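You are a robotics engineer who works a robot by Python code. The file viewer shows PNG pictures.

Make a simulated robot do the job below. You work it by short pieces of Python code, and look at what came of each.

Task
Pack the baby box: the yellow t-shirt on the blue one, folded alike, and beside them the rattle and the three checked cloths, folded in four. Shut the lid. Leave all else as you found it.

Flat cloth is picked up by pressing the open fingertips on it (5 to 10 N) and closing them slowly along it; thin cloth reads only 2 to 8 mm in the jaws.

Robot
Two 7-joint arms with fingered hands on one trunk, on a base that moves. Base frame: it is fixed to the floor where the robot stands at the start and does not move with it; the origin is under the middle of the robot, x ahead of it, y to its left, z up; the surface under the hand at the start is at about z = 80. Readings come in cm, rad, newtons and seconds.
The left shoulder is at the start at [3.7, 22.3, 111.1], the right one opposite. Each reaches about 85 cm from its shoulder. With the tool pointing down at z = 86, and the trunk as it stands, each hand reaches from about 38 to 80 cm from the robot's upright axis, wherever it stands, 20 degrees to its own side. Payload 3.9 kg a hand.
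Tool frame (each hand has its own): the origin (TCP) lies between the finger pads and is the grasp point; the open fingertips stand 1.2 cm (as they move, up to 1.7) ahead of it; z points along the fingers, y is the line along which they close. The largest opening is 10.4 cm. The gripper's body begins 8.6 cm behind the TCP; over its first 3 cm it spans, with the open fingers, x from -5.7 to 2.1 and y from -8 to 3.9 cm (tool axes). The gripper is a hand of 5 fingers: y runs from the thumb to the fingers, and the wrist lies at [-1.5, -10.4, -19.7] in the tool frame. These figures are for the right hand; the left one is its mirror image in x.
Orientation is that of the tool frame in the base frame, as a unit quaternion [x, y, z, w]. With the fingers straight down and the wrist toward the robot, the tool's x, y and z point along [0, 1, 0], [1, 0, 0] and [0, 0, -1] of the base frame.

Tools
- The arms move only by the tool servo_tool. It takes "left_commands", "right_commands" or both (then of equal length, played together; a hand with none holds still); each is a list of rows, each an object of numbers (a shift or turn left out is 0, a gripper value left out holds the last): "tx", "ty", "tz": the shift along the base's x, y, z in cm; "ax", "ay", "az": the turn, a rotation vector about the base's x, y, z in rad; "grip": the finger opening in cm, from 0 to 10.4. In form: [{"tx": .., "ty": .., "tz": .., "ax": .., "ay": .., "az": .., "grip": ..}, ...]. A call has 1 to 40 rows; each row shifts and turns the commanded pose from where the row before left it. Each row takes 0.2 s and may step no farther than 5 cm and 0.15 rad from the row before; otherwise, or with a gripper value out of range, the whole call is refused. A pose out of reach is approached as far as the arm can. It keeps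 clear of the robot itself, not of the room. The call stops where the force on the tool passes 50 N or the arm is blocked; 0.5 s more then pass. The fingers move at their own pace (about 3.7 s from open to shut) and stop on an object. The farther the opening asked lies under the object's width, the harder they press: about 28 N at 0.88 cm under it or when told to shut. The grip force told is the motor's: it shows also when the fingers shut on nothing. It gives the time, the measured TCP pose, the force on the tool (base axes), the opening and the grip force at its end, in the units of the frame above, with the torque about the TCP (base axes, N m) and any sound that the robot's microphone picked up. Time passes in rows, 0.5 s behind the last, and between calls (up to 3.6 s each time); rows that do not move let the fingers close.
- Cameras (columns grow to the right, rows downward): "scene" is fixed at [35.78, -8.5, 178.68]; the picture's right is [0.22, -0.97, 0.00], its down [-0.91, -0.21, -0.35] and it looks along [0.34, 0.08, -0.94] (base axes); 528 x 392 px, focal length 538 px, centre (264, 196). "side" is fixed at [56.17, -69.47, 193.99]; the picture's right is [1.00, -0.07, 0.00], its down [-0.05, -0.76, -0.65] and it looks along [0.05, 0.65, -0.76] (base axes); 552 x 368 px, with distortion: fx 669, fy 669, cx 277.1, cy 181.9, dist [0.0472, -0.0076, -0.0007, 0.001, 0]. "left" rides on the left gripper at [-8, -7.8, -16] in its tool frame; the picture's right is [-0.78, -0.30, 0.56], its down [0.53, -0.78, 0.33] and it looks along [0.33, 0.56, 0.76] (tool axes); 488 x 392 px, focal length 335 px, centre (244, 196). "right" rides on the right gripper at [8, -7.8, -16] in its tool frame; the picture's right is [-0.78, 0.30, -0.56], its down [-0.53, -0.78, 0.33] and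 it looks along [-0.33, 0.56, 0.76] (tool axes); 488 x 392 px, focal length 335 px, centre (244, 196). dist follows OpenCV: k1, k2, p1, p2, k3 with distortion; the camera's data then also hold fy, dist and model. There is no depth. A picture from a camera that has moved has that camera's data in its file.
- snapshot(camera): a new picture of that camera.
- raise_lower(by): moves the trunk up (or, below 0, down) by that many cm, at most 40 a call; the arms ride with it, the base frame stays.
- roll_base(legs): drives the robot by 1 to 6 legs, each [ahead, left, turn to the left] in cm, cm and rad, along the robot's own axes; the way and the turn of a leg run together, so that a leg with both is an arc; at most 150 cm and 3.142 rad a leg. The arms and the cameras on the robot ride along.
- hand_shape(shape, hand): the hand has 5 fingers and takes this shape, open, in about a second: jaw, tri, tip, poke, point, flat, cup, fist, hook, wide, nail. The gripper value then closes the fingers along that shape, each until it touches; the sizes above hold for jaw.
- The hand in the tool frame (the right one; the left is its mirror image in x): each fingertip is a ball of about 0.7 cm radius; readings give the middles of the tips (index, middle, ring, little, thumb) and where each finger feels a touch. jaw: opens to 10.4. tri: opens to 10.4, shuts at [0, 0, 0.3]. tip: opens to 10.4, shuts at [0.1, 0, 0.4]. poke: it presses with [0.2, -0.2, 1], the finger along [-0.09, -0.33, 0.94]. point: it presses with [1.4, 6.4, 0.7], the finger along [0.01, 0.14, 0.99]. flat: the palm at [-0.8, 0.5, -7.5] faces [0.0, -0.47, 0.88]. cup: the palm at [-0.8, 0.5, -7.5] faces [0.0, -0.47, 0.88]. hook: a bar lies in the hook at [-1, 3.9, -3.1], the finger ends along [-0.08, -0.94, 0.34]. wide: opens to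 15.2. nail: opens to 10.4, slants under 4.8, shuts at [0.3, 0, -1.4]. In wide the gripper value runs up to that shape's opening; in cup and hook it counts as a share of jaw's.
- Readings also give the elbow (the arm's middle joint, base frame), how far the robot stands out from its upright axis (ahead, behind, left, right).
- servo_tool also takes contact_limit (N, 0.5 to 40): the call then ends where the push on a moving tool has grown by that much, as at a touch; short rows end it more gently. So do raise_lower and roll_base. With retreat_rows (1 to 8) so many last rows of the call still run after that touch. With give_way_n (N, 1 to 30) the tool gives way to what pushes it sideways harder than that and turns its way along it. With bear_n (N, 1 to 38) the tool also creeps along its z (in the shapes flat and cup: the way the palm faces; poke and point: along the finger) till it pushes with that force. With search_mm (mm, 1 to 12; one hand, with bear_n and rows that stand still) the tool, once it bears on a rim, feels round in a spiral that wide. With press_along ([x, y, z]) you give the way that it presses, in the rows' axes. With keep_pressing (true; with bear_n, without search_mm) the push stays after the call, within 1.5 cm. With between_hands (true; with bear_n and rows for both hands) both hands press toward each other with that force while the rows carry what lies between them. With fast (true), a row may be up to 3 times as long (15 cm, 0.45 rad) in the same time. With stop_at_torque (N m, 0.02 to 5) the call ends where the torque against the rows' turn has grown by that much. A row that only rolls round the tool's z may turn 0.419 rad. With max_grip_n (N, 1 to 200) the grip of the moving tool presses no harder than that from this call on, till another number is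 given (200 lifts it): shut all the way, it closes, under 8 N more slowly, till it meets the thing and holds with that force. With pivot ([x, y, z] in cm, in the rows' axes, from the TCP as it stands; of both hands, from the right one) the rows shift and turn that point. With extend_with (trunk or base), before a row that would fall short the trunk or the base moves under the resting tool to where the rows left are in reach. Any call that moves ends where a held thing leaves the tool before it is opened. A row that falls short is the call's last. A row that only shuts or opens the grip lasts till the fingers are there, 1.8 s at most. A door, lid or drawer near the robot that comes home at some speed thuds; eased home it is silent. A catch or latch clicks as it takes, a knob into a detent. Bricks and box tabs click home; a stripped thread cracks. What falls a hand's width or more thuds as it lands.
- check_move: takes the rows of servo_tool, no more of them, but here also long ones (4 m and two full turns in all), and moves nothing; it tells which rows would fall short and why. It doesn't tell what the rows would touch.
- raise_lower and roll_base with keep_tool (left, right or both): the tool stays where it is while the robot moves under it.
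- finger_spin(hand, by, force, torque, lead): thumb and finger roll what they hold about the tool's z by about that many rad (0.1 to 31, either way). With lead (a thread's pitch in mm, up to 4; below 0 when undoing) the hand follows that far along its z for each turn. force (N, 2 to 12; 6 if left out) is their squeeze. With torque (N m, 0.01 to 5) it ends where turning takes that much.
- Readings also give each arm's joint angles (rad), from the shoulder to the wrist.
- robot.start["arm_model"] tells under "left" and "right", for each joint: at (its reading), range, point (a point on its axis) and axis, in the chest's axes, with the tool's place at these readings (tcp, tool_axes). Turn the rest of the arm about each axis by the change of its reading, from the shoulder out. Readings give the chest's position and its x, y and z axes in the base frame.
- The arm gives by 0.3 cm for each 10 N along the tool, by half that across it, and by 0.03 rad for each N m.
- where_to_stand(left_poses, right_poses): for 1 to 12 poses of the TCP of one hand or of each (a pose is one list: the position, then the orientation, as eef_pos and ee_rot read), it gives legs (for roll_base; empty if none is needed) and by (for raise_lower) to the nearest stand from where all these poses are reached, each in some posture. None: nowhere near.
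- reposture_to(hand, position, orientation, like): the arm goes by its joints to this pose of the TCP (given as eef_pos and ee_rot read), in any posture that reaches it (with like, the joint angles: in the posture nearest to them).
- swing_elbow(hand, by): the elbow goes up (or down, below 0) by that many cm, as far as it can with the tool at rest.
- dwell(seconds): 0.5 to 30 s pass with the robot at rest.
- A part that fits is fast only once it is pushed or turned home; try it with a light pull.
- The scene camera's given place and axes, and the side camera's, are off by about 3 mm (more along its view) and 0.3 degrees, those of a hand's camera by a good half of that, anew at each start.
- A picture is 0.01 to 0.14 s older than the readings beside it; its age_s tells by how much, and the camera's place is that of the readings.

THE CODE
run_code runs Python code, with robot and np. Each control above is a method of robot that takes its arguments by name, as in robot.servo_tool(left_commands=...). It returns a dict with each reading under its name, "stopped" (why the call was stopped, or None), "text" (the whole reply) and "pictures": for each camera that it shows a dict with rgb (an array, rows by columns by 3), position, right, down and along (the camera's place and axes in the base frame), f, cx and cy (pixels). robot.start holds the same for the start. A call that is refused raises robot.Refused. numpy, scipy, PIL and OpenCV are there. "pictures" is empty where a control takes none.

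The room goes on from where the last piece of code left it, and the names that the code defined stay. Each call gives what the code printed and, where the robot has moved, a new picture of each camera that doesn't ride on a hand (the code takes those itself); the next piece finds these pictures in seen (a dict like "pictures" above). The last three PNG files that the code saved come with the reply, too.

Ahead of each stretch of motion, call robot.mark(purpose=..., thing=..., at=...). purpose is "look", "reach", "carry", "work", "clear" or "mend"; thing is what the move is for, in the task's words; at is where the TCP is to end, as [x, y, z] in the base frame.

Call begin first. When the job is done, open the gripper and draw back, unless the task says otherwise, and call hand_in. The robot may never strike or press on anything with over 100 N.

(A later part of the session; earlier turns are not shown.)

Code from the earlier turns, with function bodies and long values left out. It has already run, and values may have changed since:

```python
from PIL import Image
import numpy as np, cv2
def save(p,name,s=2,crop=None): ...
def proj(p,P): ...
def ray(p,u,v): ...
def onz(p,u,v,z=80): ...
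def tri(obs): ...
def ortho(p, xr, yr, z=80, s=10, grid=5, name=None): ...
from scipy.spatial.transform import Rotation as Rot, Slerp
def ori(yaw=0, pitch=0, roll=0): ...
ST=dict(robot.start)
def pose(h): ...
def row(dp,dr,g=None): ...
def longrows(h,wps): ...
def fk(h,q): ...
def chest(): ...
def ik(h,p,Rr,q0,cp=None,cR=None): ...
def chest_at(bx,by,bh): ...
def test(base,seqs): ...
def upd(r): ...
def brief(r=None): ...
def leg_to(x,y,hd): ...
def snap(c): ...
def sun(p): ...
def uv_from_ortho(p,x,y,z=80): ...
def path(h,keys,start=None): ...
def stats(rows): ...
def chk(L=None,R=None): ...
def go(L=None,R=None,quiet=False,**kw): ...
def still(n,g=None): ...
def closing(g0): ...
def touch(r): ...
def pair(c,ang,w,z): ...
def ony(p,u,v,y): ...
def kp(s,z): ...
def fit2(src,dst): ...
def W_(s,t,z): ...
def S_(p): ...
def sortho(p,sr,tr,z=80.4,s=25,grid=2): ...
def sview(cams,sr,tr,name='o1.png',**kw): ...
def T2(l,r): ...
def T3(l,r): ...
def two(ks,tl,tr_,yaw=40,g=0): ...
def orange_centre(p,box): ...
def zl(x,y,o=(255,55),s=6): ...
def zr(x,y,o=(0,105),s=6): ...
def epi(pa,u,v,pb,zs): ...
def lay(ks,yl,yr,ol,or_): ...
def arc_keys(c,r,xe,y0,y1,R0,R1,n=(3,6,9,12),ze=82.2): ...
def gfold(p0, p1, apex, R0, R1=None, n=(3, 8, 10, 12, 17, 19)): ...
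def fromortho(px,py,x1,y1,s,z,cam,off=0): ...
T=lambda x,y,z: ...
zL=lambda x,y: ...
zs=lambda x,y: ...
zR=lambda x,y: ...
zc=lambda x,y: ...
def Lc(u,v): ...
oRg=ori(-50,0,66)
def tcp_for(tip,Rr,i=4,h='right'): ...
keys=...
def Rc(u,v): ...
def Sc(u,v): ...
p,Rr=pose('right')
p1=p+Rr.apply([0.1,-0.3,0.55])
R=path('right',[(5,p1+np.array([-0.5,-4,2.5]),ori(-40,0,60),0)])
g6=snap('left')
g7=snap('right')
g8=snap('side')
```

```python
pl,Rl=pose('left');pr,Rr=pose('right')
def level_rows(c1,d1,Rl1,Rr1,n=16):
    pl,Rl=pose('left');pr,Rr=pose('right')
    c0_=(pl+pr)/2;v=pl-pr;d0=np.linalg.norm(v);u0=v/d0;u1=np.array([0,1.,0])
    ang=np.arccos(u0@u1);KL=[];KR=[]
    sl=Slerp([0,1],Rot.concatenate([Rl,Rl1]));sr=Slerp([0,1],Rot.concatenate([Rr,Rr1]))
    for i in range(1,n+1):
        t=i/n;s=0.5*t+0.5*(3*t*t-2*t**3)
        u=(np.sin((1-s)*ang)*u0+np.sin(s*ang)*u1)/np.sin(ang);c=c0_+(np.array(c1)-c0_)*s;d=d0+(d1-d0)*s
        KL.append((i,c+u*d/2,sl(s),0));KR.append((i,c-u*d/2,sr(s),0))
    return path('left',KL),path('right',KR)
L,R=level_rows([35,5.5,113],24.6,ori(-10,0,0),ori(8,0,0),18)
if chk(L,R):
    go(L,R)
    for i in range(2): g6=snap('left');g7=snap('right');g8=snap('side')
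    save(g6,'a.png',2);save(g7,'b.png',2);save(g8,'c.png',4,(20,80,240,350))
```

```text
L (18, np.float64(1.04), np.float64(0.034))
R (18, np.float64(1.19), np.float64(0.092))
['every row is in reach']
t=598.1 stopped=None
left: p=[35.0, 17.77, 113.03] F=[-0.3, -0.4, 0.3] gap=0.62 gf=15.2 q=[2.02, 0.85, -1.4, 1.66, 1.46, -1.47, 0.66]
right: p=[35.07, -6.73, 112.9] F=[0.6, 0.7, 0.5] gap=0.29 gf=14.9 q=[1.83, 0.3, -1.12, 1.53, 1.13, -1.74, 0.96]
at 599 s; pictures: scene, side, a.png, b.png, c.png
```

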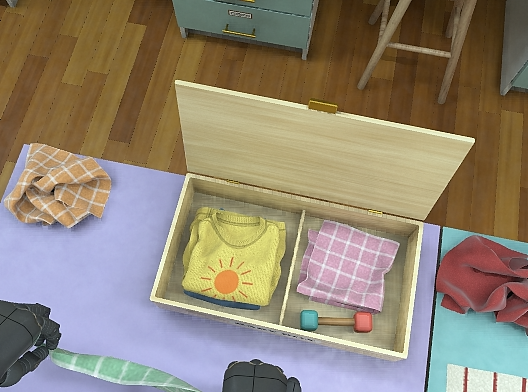

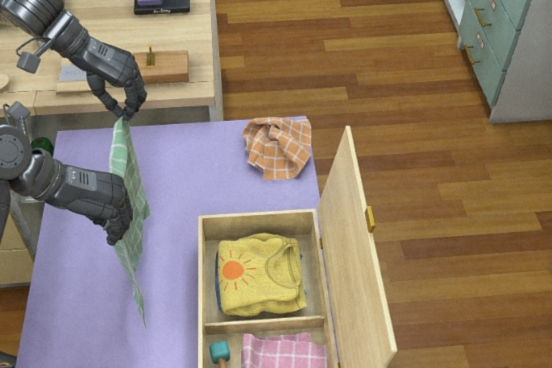

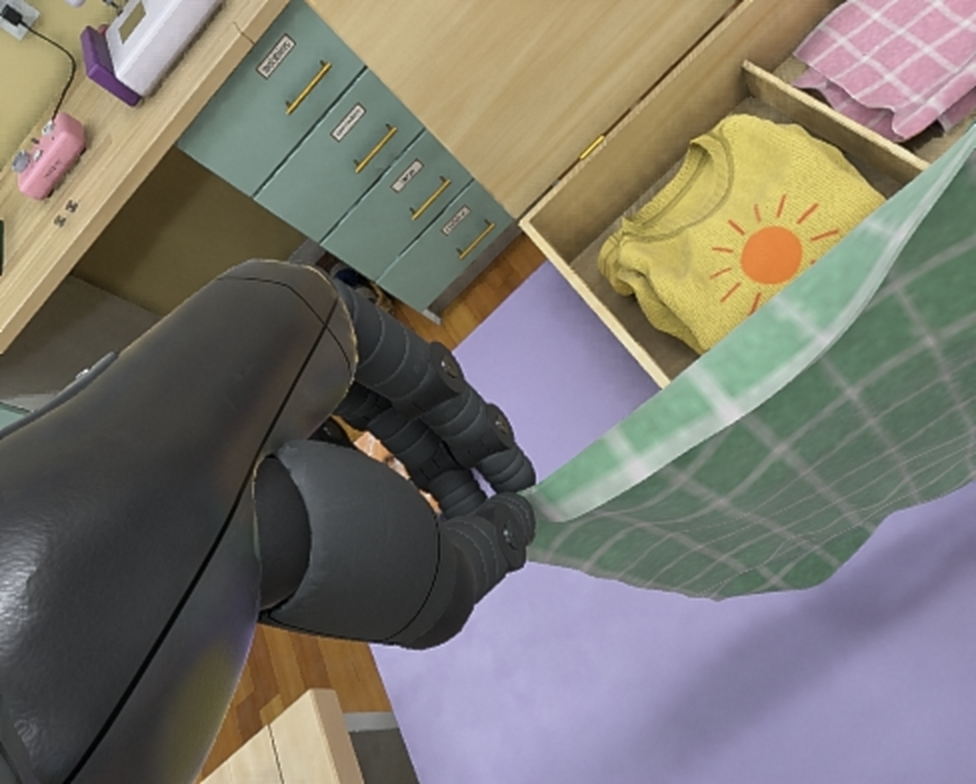

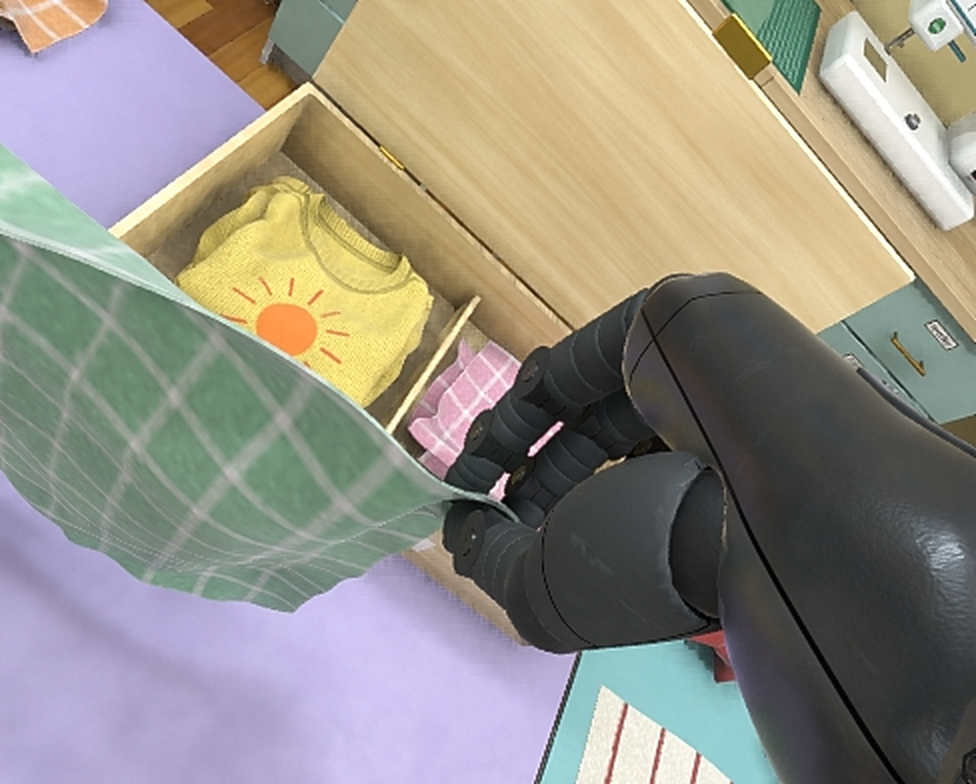

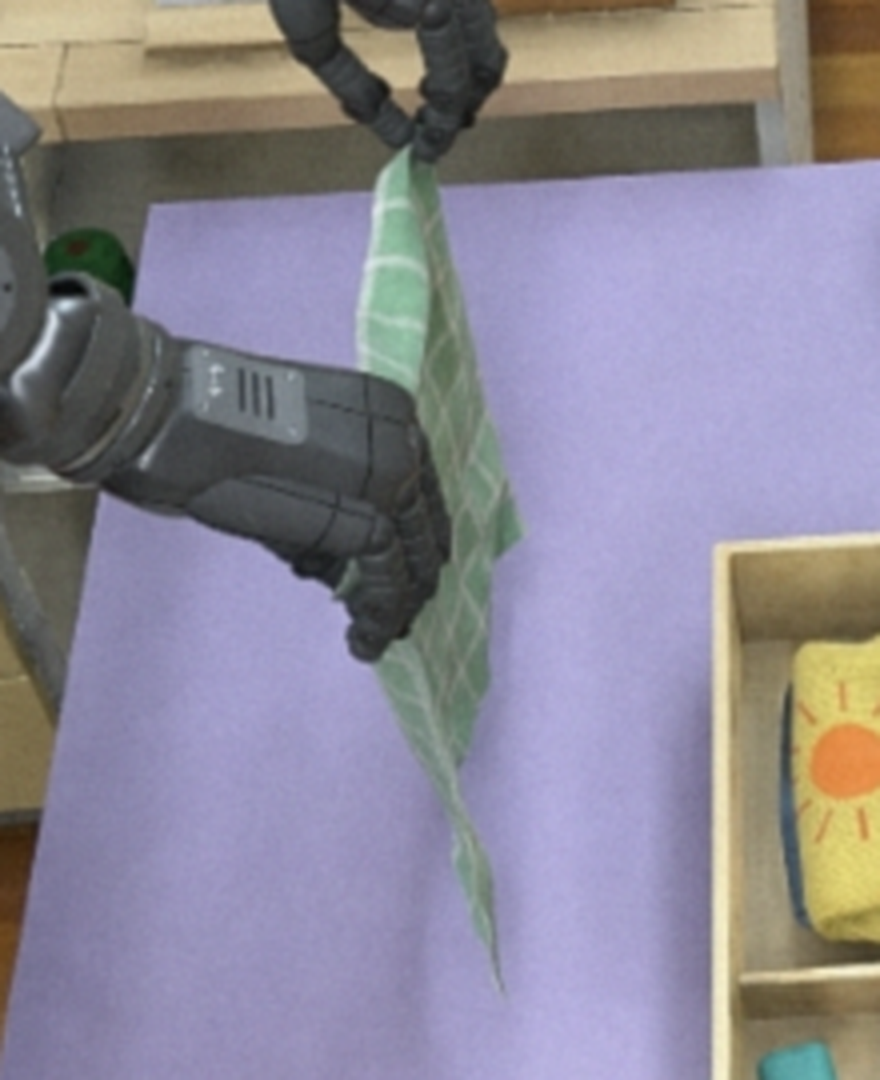

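```python
ol,or_=ori(-10,0,0),ori(8,0,0)
yl,yr=18.1,-7.1
L,R=lay([(5,39.5,110.3),(7,39.3,108.4),(10,36,106.3),(16,25.5,101),(20,19.5,96),(23,18.5,93.5)],yl,yr,ol,or_)
if chk(L,R):
    robot.mark(purpose="work",thing="green checked cloth",at=[18.5,-7.1,93.5])
    go(L,R)
    g6=snap('left');g7=snap('right');g8=snap('side')
    save(g6,'a.png',2);save(g7,'b.png',2);ortho(g8,(14,46),(-16,26),80.2,22,2,'c.png')
```

```text
L (23, np.float64(2.24), np.float64(0.002))
R (23, np.float64(2.24), np.float64(0.001))
['every row is in reach']
t=604.3 stopped=None
left: p=[18.48, 18.07, 93.53] F=[-0.1, -0.3, 0.3] gap=0.62 gf=14.9 q=[1.73, 1.29, -1.57, 2.48, 1.08, -1.27, 1.09]
right: p=[18.6, -7.18, 93.53] F=[1.1, 0.9, 0.5] gap=0.29 gf=15.0 q=[1.61, 0.46, -1.45, 2.31, 0.96, -1.73, 1.62]
at 604 s; pictures: scene, side, a.png, b.png, c.png
```

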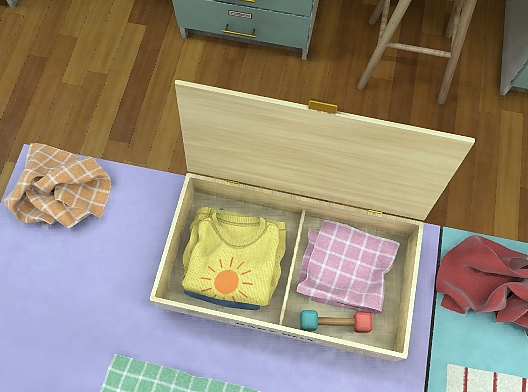

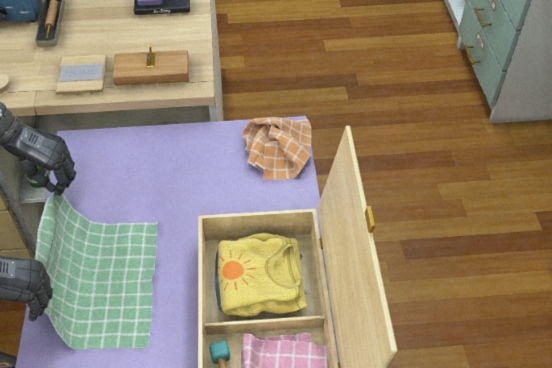

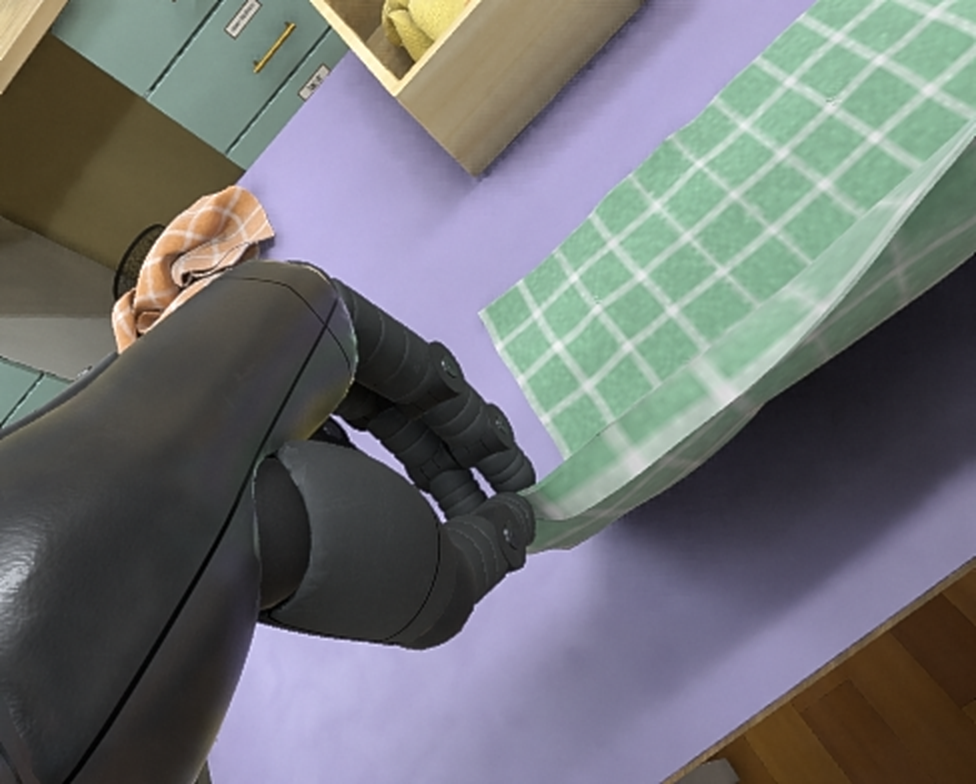

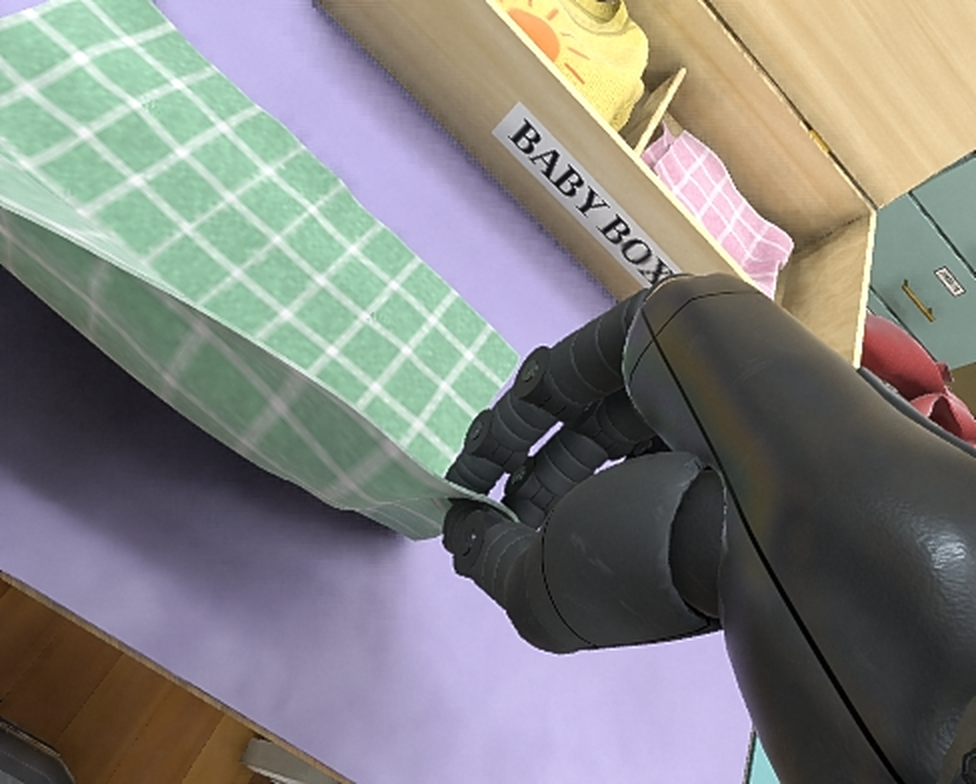

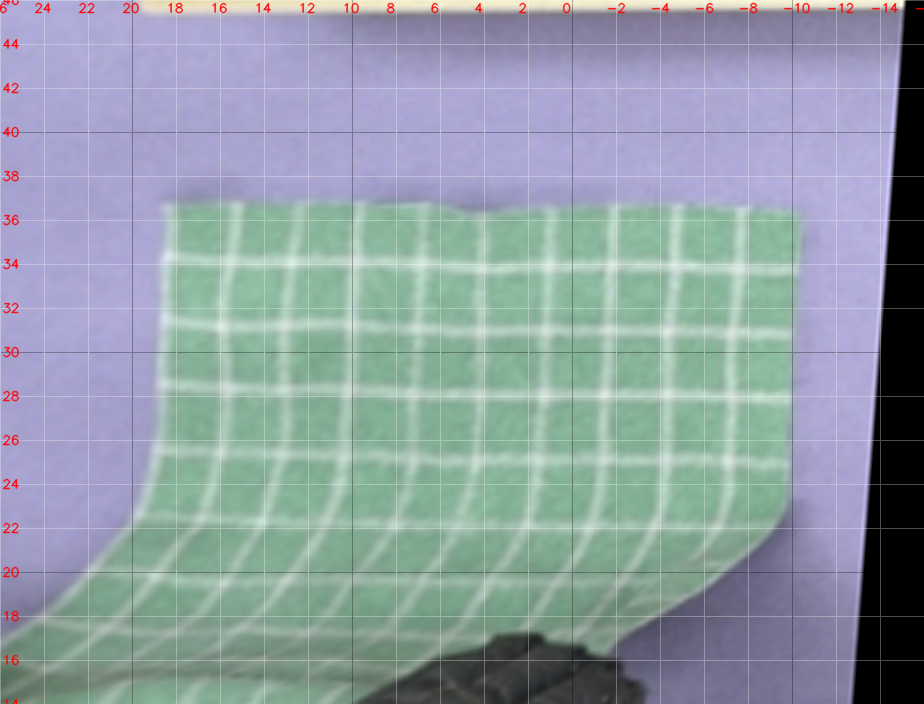

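```python
print('far left',onz(g6,479/2,314/2,80.2),onz(g7,156/2,0,80.2))
a=ortho(g6,(14,44),(-14,24),80.2,22,2);b=ortho(g7,(14,44),(-14,24),80.2,22,2)
Image.fromarray(a).save('a.png');Image.fromarray(b).save('b.png')
save(g8,'c.png',7,(10,170,110,360))
```

```text
far left [37.5809706  18.28292981 80.2       ] [37.50829176 16.32593307 80.2       ]
at 604 s; pictures: a.png, b.png, c.png
```

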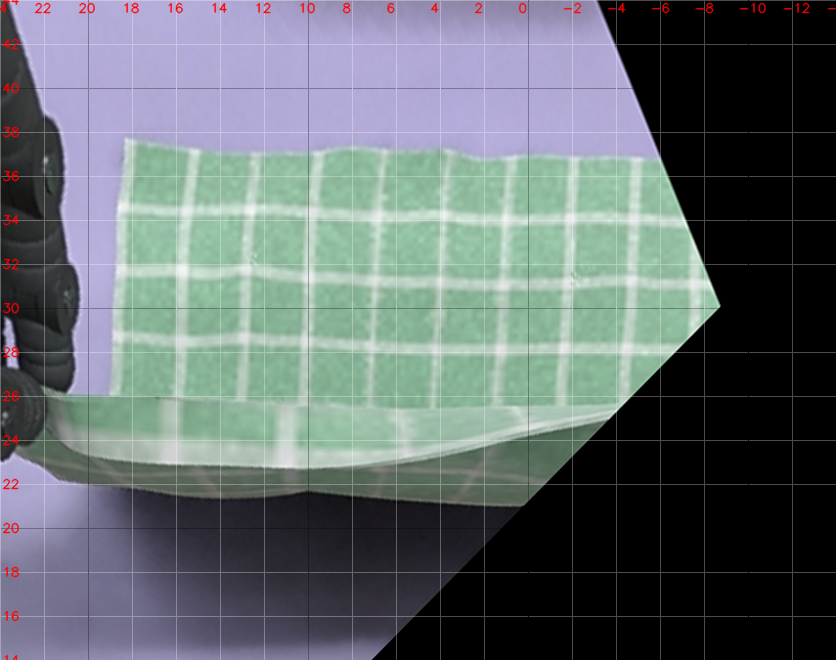

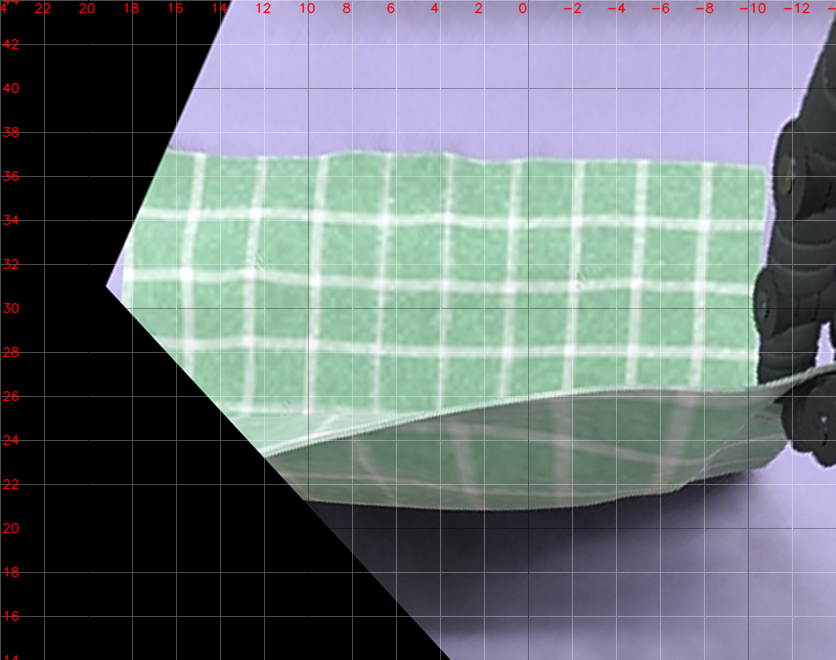

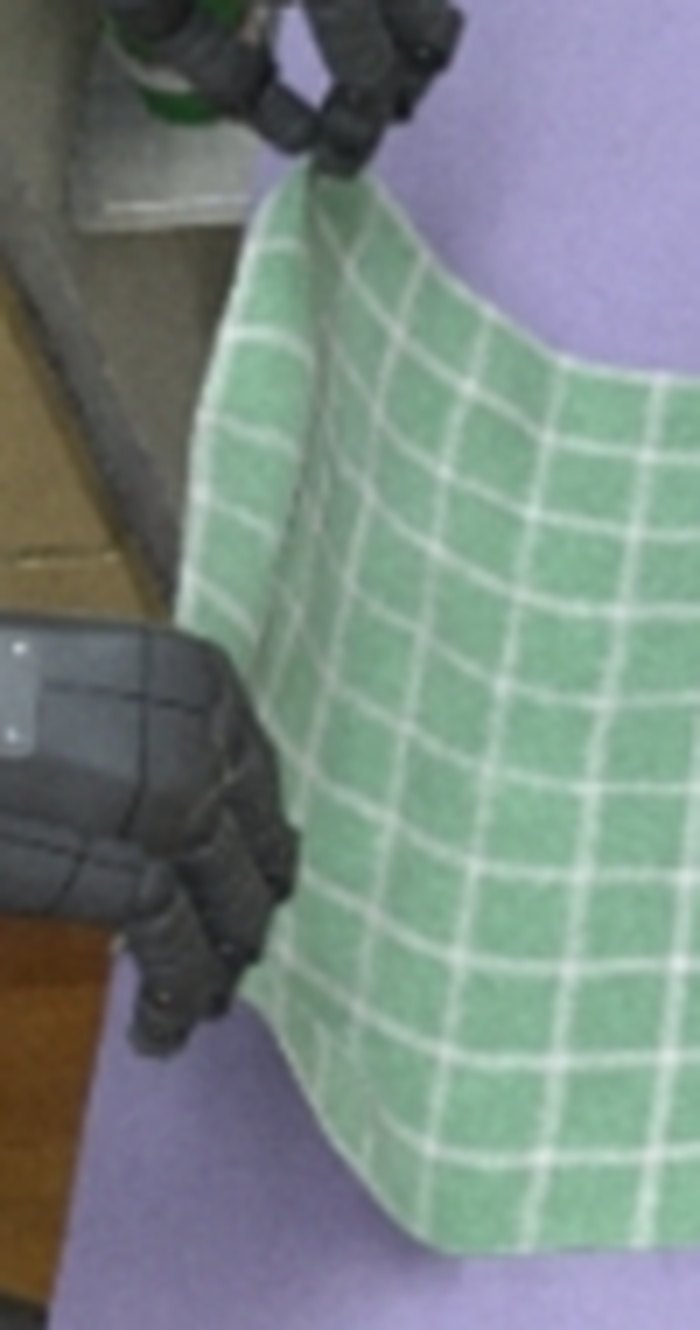

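```python
ol2,or2=ori(-8,-18,0),ori(6,-15,0)
L=path('left',[(3,[21.3,17.7,92.3],ol,0),(9,[27.9,17.1,87.1],ori(-9,-9,0),0),(14,[33.0,16.6,83.1],ol2,0),(16,[34.1,16.55,82.2],ol2,0)])
R=path('right',[(3,[20.8,-7.7,92.3],or_,0),(9,[27.4,-8.5,87.1],ori(7,-8,0),0),(14,[32.6,-9.0,83.1],or2,0),(16,[33.7,-9.05,82.2],or2,0)])
if chk(L,R):
    robot.mark(purpose="work",thing="green checked cloth",at=[33.7,-9.05,82.2])
    go(L,R)
    g6=snap('left');g7=snap('right');g8=snap('side');g9=snap('scene')
    save(g6,'a.png',2);save(g7,'b.png',2);ortho(g8,(14,46),(-16,26),80.6,22,2,'c.png')
```

```text
L (16, np.float64(1.5), np.float64(0.032))
R (16, np.float64(1.53), np.float64(0.025))
['every row is in reach']
t=608.2 stopped=None
left: p=[34.08, 16.48, 82.2] F=[-0.3, -0.3, 0.4] gap=0.64 gf=15.0 q=[1.57, 0.78, -1.66, 1.62, 1.26, -1.17, 0.77]
right: p=[33.65, -9.02, 82.23] F=[0.6, 1.2, 0.2] gap=0.29 gf=15.1 q=[1.45, 0.42, -1.52, 1.58, 1.03, -1.35, 1.11]
at 608 s; pictures: scene, side, a.png, b.png, c.png
```

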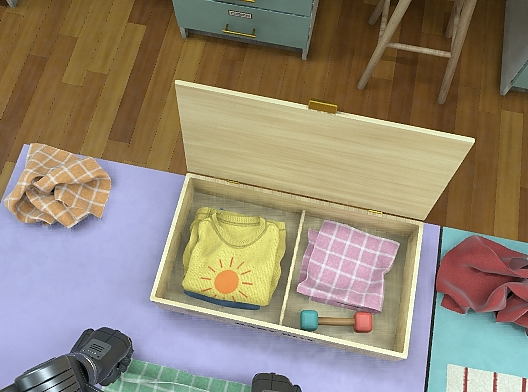

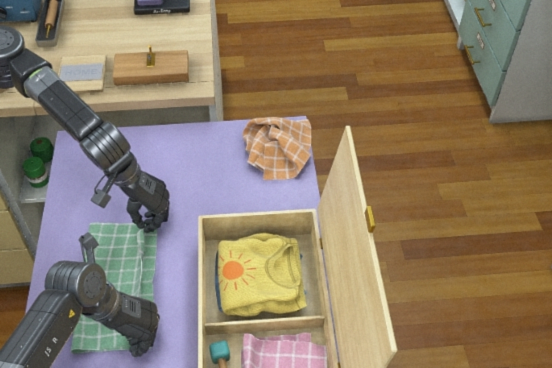

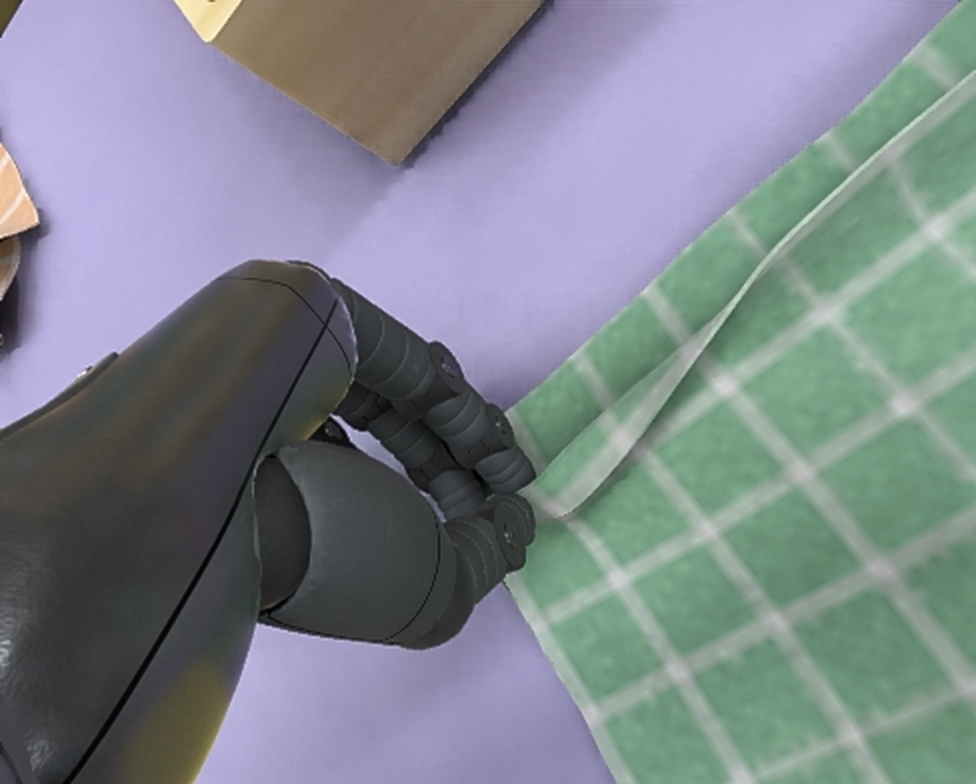

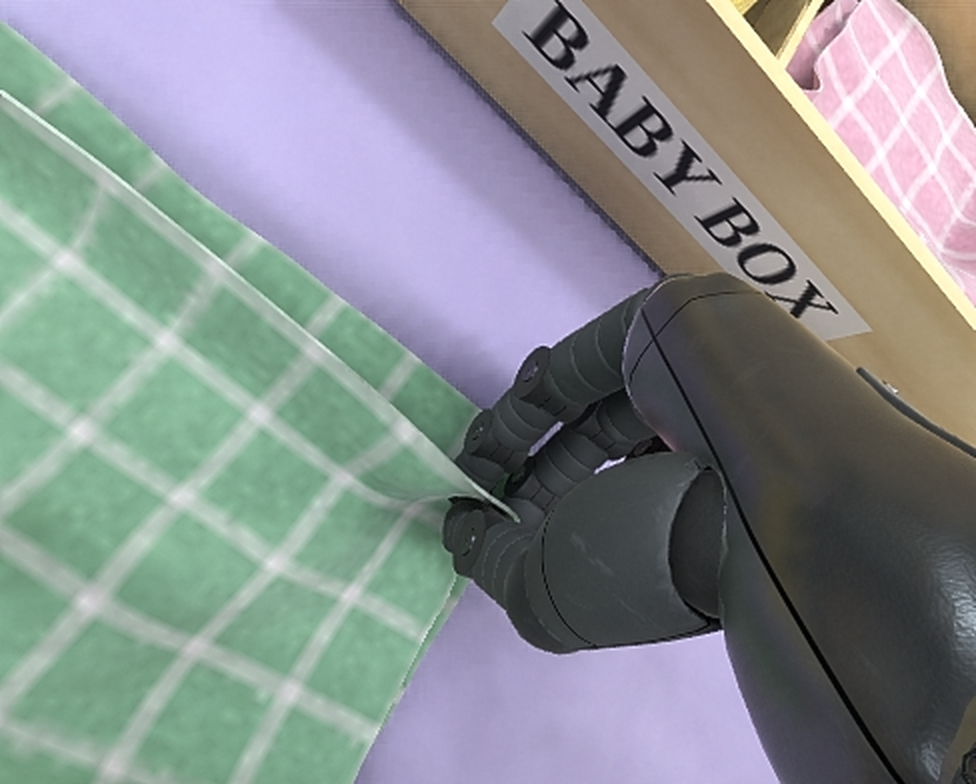

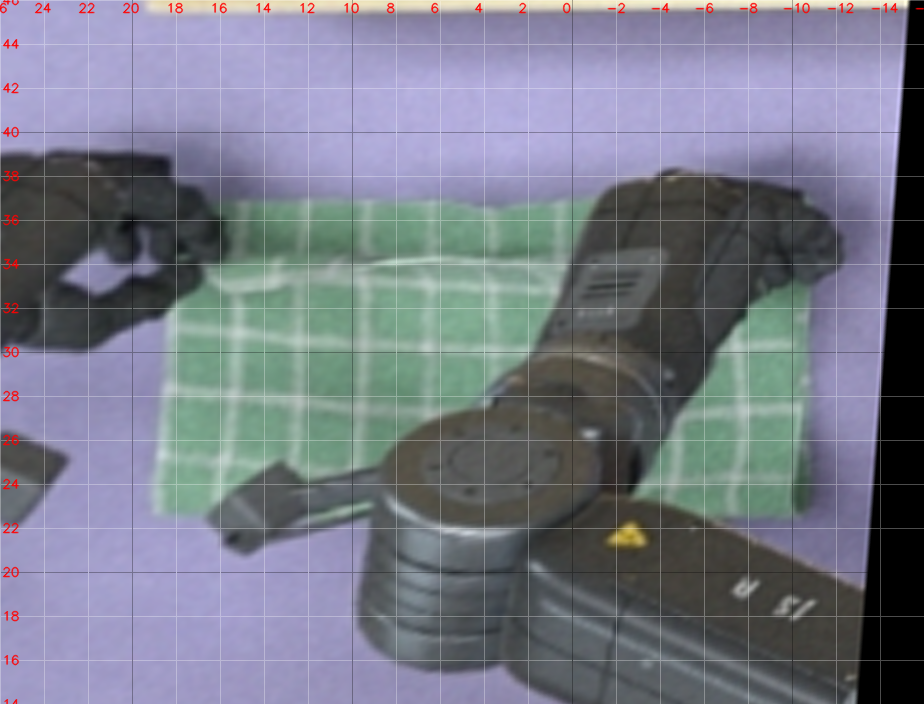

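```python
L=path('left',[(1,[34.4,16.5,82.15],ol2,0),(5,[36.0,16.5,82.1],ol2,2.8),(9,[39.2,16.5,82.1],ol2,2.8),(12,[39.6,16.2,86.5],ori(-14,-10),2.8),(24,[35.5,2,91],ori(-80,0),2.8)])
R=path('right',[(1,[34.0,-9.05,82.15],or2,0),(5,[35.5,-9.05,82.1],or2,2.8),(9,[38.4,-9.05,82.1],or2,2.8),(12,[38.6,-9.1,86.5],ori(14,-8),2.8),(24,[26,-11,89],ori(84,0),2.8)])
if chk(L,R):
    robot.mark(purpose="clear",thing="green checked cloth",at=[38.6,-9.1,86.5])
    go(L[:12],R[:12],quiet=True)
    g8=snap('side');ortho(g8,(14,46),(-16,26),80.6,22,2,'c.png')
    g6=snap('left');g7=snap('right');save(g6,'a.png',2);save(g7,'b.png',2);brief()
```

```text
L (24, np.float64(2.11), np.float64(0.097))
R (24, np.float64(2.02), np.float64(0.102))
['every row is in reach']
t=611.9 stopped=None
left: p=[39.62, 16.24, 86.52] F=[-0.2, -0.4, 0.1] gap=2.75 gf=0.1 q=[1.61, 0.74, -1.61, 1.51, 1.28, -1.09, 0.59]
right: p=[38.61, -9.05, 86.45] F=[0.8, 0.4, 0.3] gap=2.75 gf=0.0 q=[1.52, 0.41, -1.49, 1.49, 1.06, -1.25, 0.89]
at 612 s; pictures: scene, side, c.png, a.png, b.png
```

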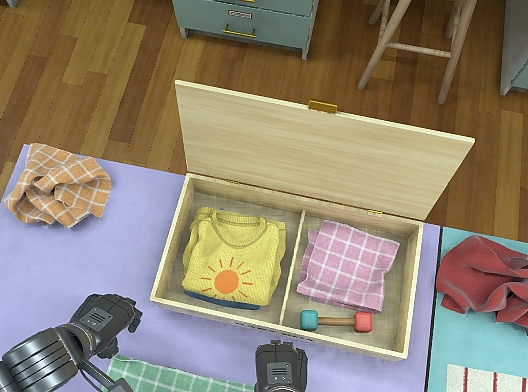

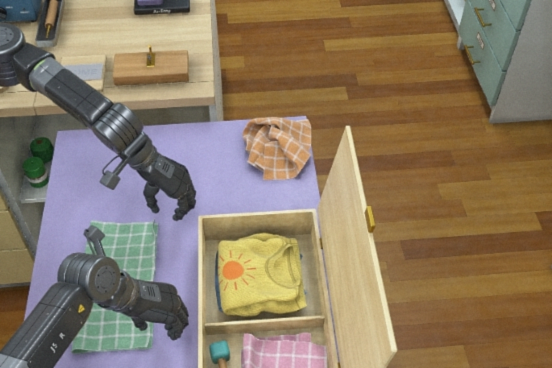

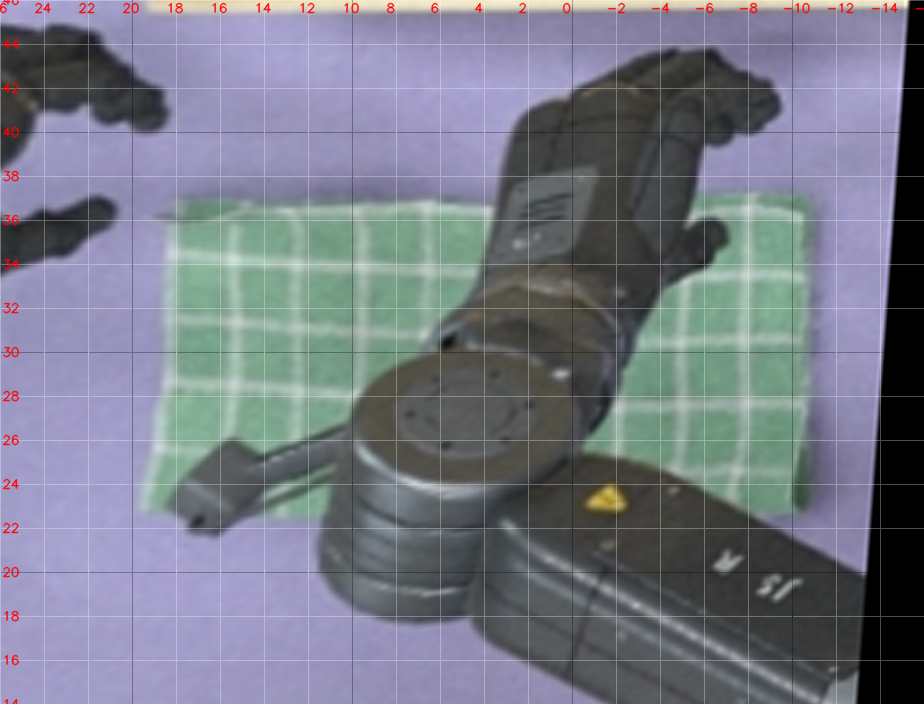

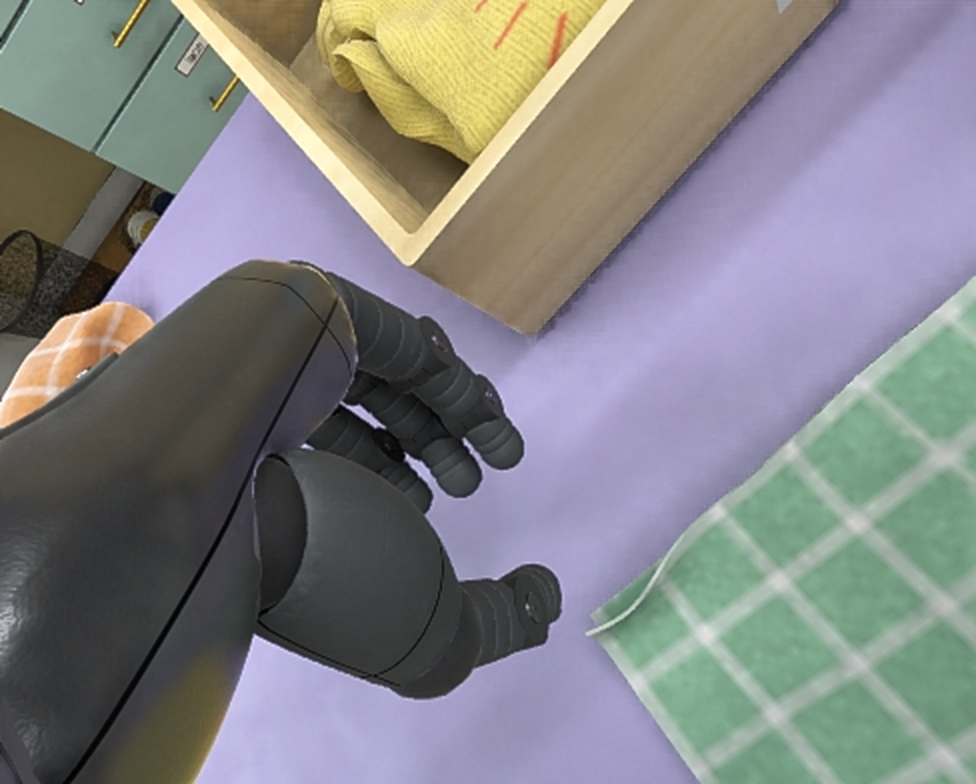

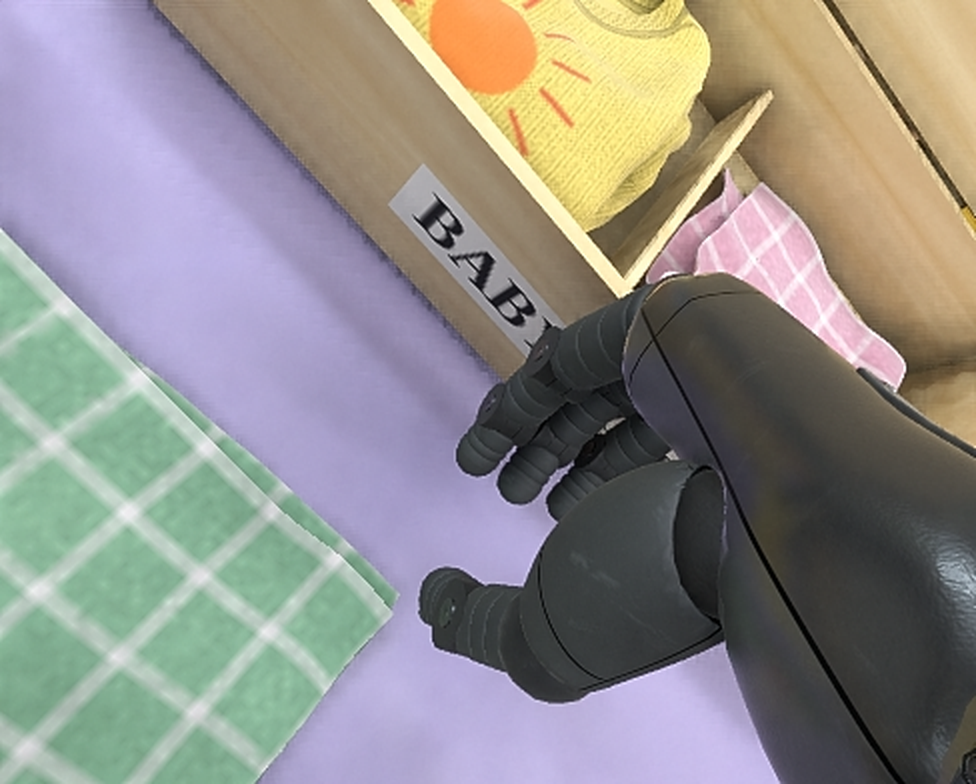

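```python
print(onz(g7,398/2,595/2,80.2),onz(g7,392/2,614/2,80.6),onz(g7,257/2,783/2,80.6),onz(g6,590/2,618/2,80.2),onz(g6,697/2,783/2,80.6))
oL2,oR2=ori(-91,0),ori(88,0)
L=path('left',[(7,[37.5,6,90],ori(-55,-3),3.0),(15,[34.9,-9.2,85.5],oL2,3.0)])
R=path('right',[(7,[28.5,-11,88],ori(55,-3),3.0),(15,[24.9,-9.6,85.5],oR2,3.0)])
if chk(L,R):
    robot.mark(purpose="reach",thing="green checked cloth",at=[24.9,-9.5,81.4])
    go(L,R)
    g6=snap('left');g7=snap('right');g8=snap('side')
    a=ortho(g6,(18,42),(-16,10),80.5,26,2);b=ortho(g7,(18,42),(-16,10),80.5,26,2)
    Image.fromarray(a).save('a.png');Image.fromarray(b).save('b.png');ortho(g8,(14,46),(-16,26),80.6,22,2,'c.png')
```

```text
[ 37.02082601 -10.94303907  80.2       ] [ 36.30767814 -11.04552322  80.6       ] [ 30.02137048 -10.81412977  80.6       ] [37.07814031 18.41240659 80.2       ] [31.26410544 18.76679773 80.6       ]
L (15, np.float64(2.38), np.float64(0.104))
R (15, np.float64(1.98), np.float64(0.103))
['every row is in reach']
t=616.0 stopped=None
left: p=[35.0, -9.13, 85.5] F=[-0.3, -0.4, 0.1] gap=2.97 gf=0.1 q=[1.47, 0.25, -1.44, 1.17, 1.81, -1.08, -0.8]
right: p=[24.92, -9.67, 85.53] F=[0.3, 1.4, -0.2] gap=2.93 gf=0.0 q=[1.39, 0.69, -1.41, 1.81, 1.67, -1.02, -0.52]
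at 616 s; pictures: scene, side, a.png, b.png, c.png
```

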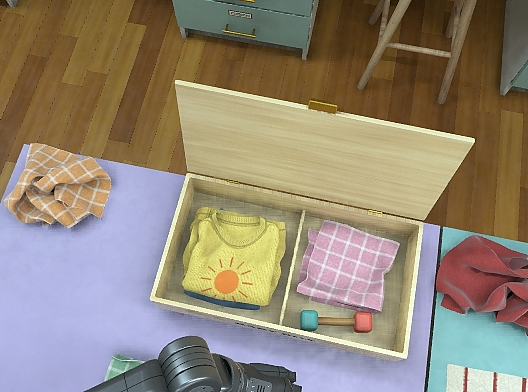

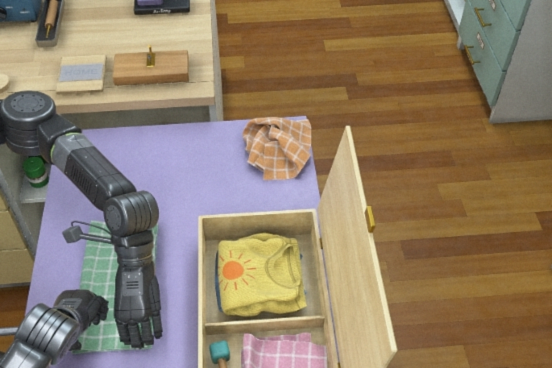

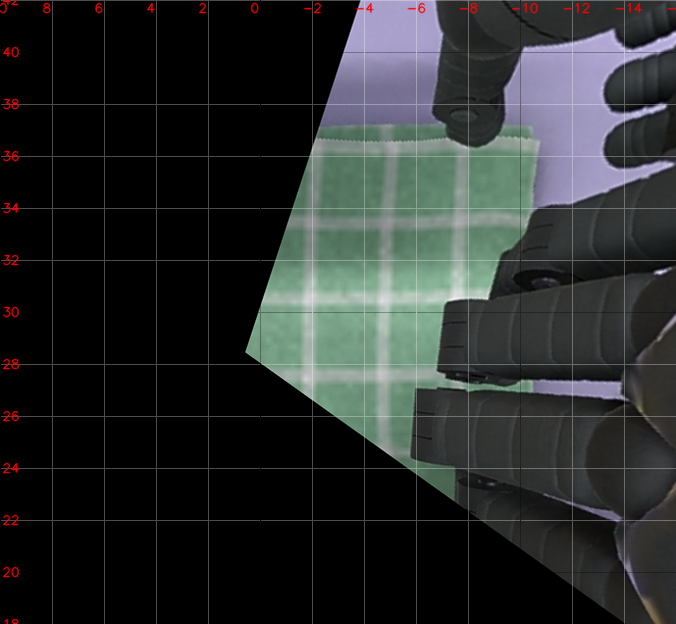

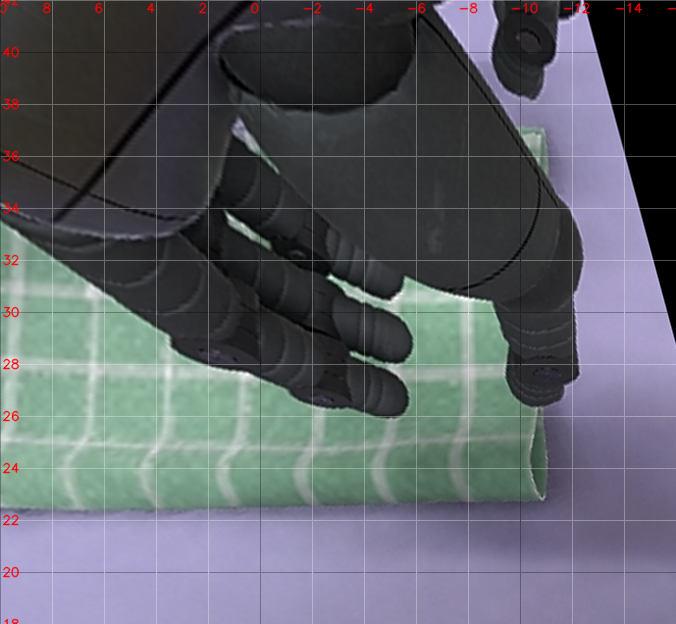

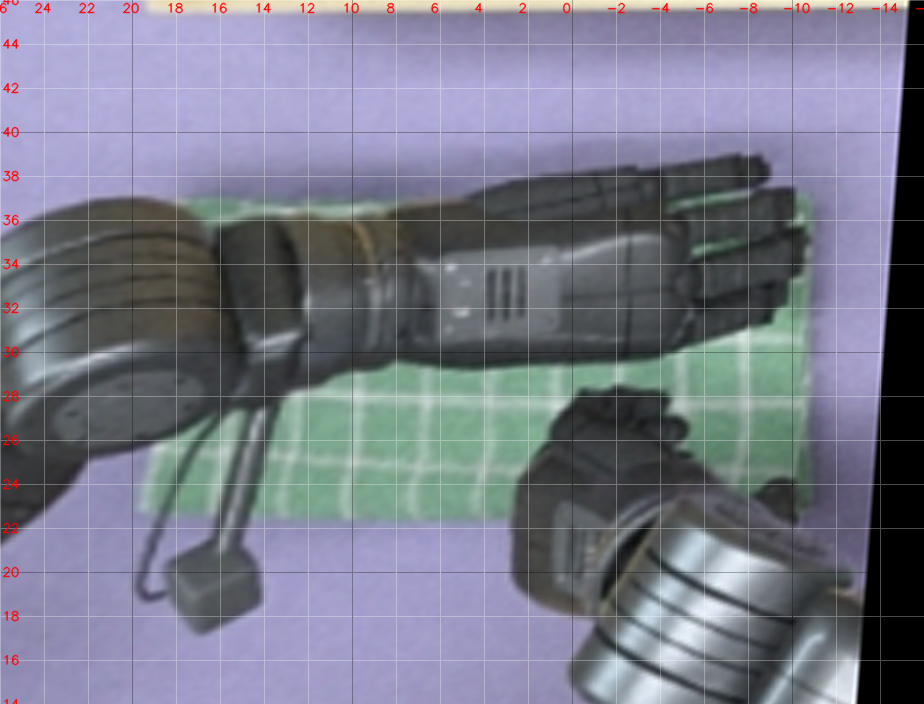

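```python
oL2,oR2=ori(-91,-5),ori(88,6)
L=path('left',[(4,[34.9,-9.3,82.0],oL2,3.0)]);R=path('right',[(4,[24.9,-9.6,82.0],oR2,3.0)])
go(L,R,quiet=True)
go(still(4),still(4),bear_n=6)
go(closing(3.0),closing(3.0),bear_n=6,max_grip_n=15)
robot.mark(purpose="work",thing="green checked cloth",at=[24.9,16.2,82.5])
pl,_=pose('left');pr,_=pose('right')
go(path('left',[(4,[pl[0],pl[1]+3,84.8],oL2,0)]),path('right',[(4,[pr[0],pr[1]+3,84.8],oR2,0)]))
g6=snap('left');g7=snap('right');g8=snap('side')
save(g6,'a.png',2);save(g7,'b.png',2);save(g8,'c.png',7,(50,270,180,368))
```

```text
t=618.5 stopped=None
left: p=[34.85, -9.3, 81.38] F=[0.4, -1.3, 6.2] gap=2.97 gf=0.1 q=[1.44, 0.19, -1.49, 1.11, 1.74, -1.08, -0.79]
right: p=[24.94, -9.58, 81.48] F=[0.4, -0.2, 6.8] gap=2.97 gf=0.1 q=[1.27, 0.72, -1.41, 1.77, 1.69, -0.89, -0.66]
t=621.4 stopped=stopped in row 7 (left hand): the held thing left the tool; the commanded pose is now the measured one
left: p=[34.89, -9.27, 81.26] F=[-0.5, -1.2, 3.8] gap=0.02 gf=0.0 q=[1.44, 0.19, -1.49, 1.1, 1.74, -1.08, -0.79]
right: p=[24.94, -9.37, 81.14] F=[1.2, 1.2, 2.9] gap=0.97 gf=14.9 q=[1.26, 0.72, -1.41, 1.77, 1.69, -0.88, -0.67]
t=622.9 stopped=None
left: p=[34.96, -6.17, 84.69] F=[-0.4, -0.3, 0.2] gap=0.0 gf=14.8 q=[1.48, 0.28, -1.46, 1.2, 1.76, -1.14, -0.77]
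right: p=[24.96, -6.37, 84.81] F=[1.0, 0.7, 0.7] gap=0.73 gf=14.9 q=[1.33, 0.65, -1.39, 1.78, 1.67, -0.93, -0.55]
at 624 s; pictures: scene, side, a.png, b.png, c.png
```

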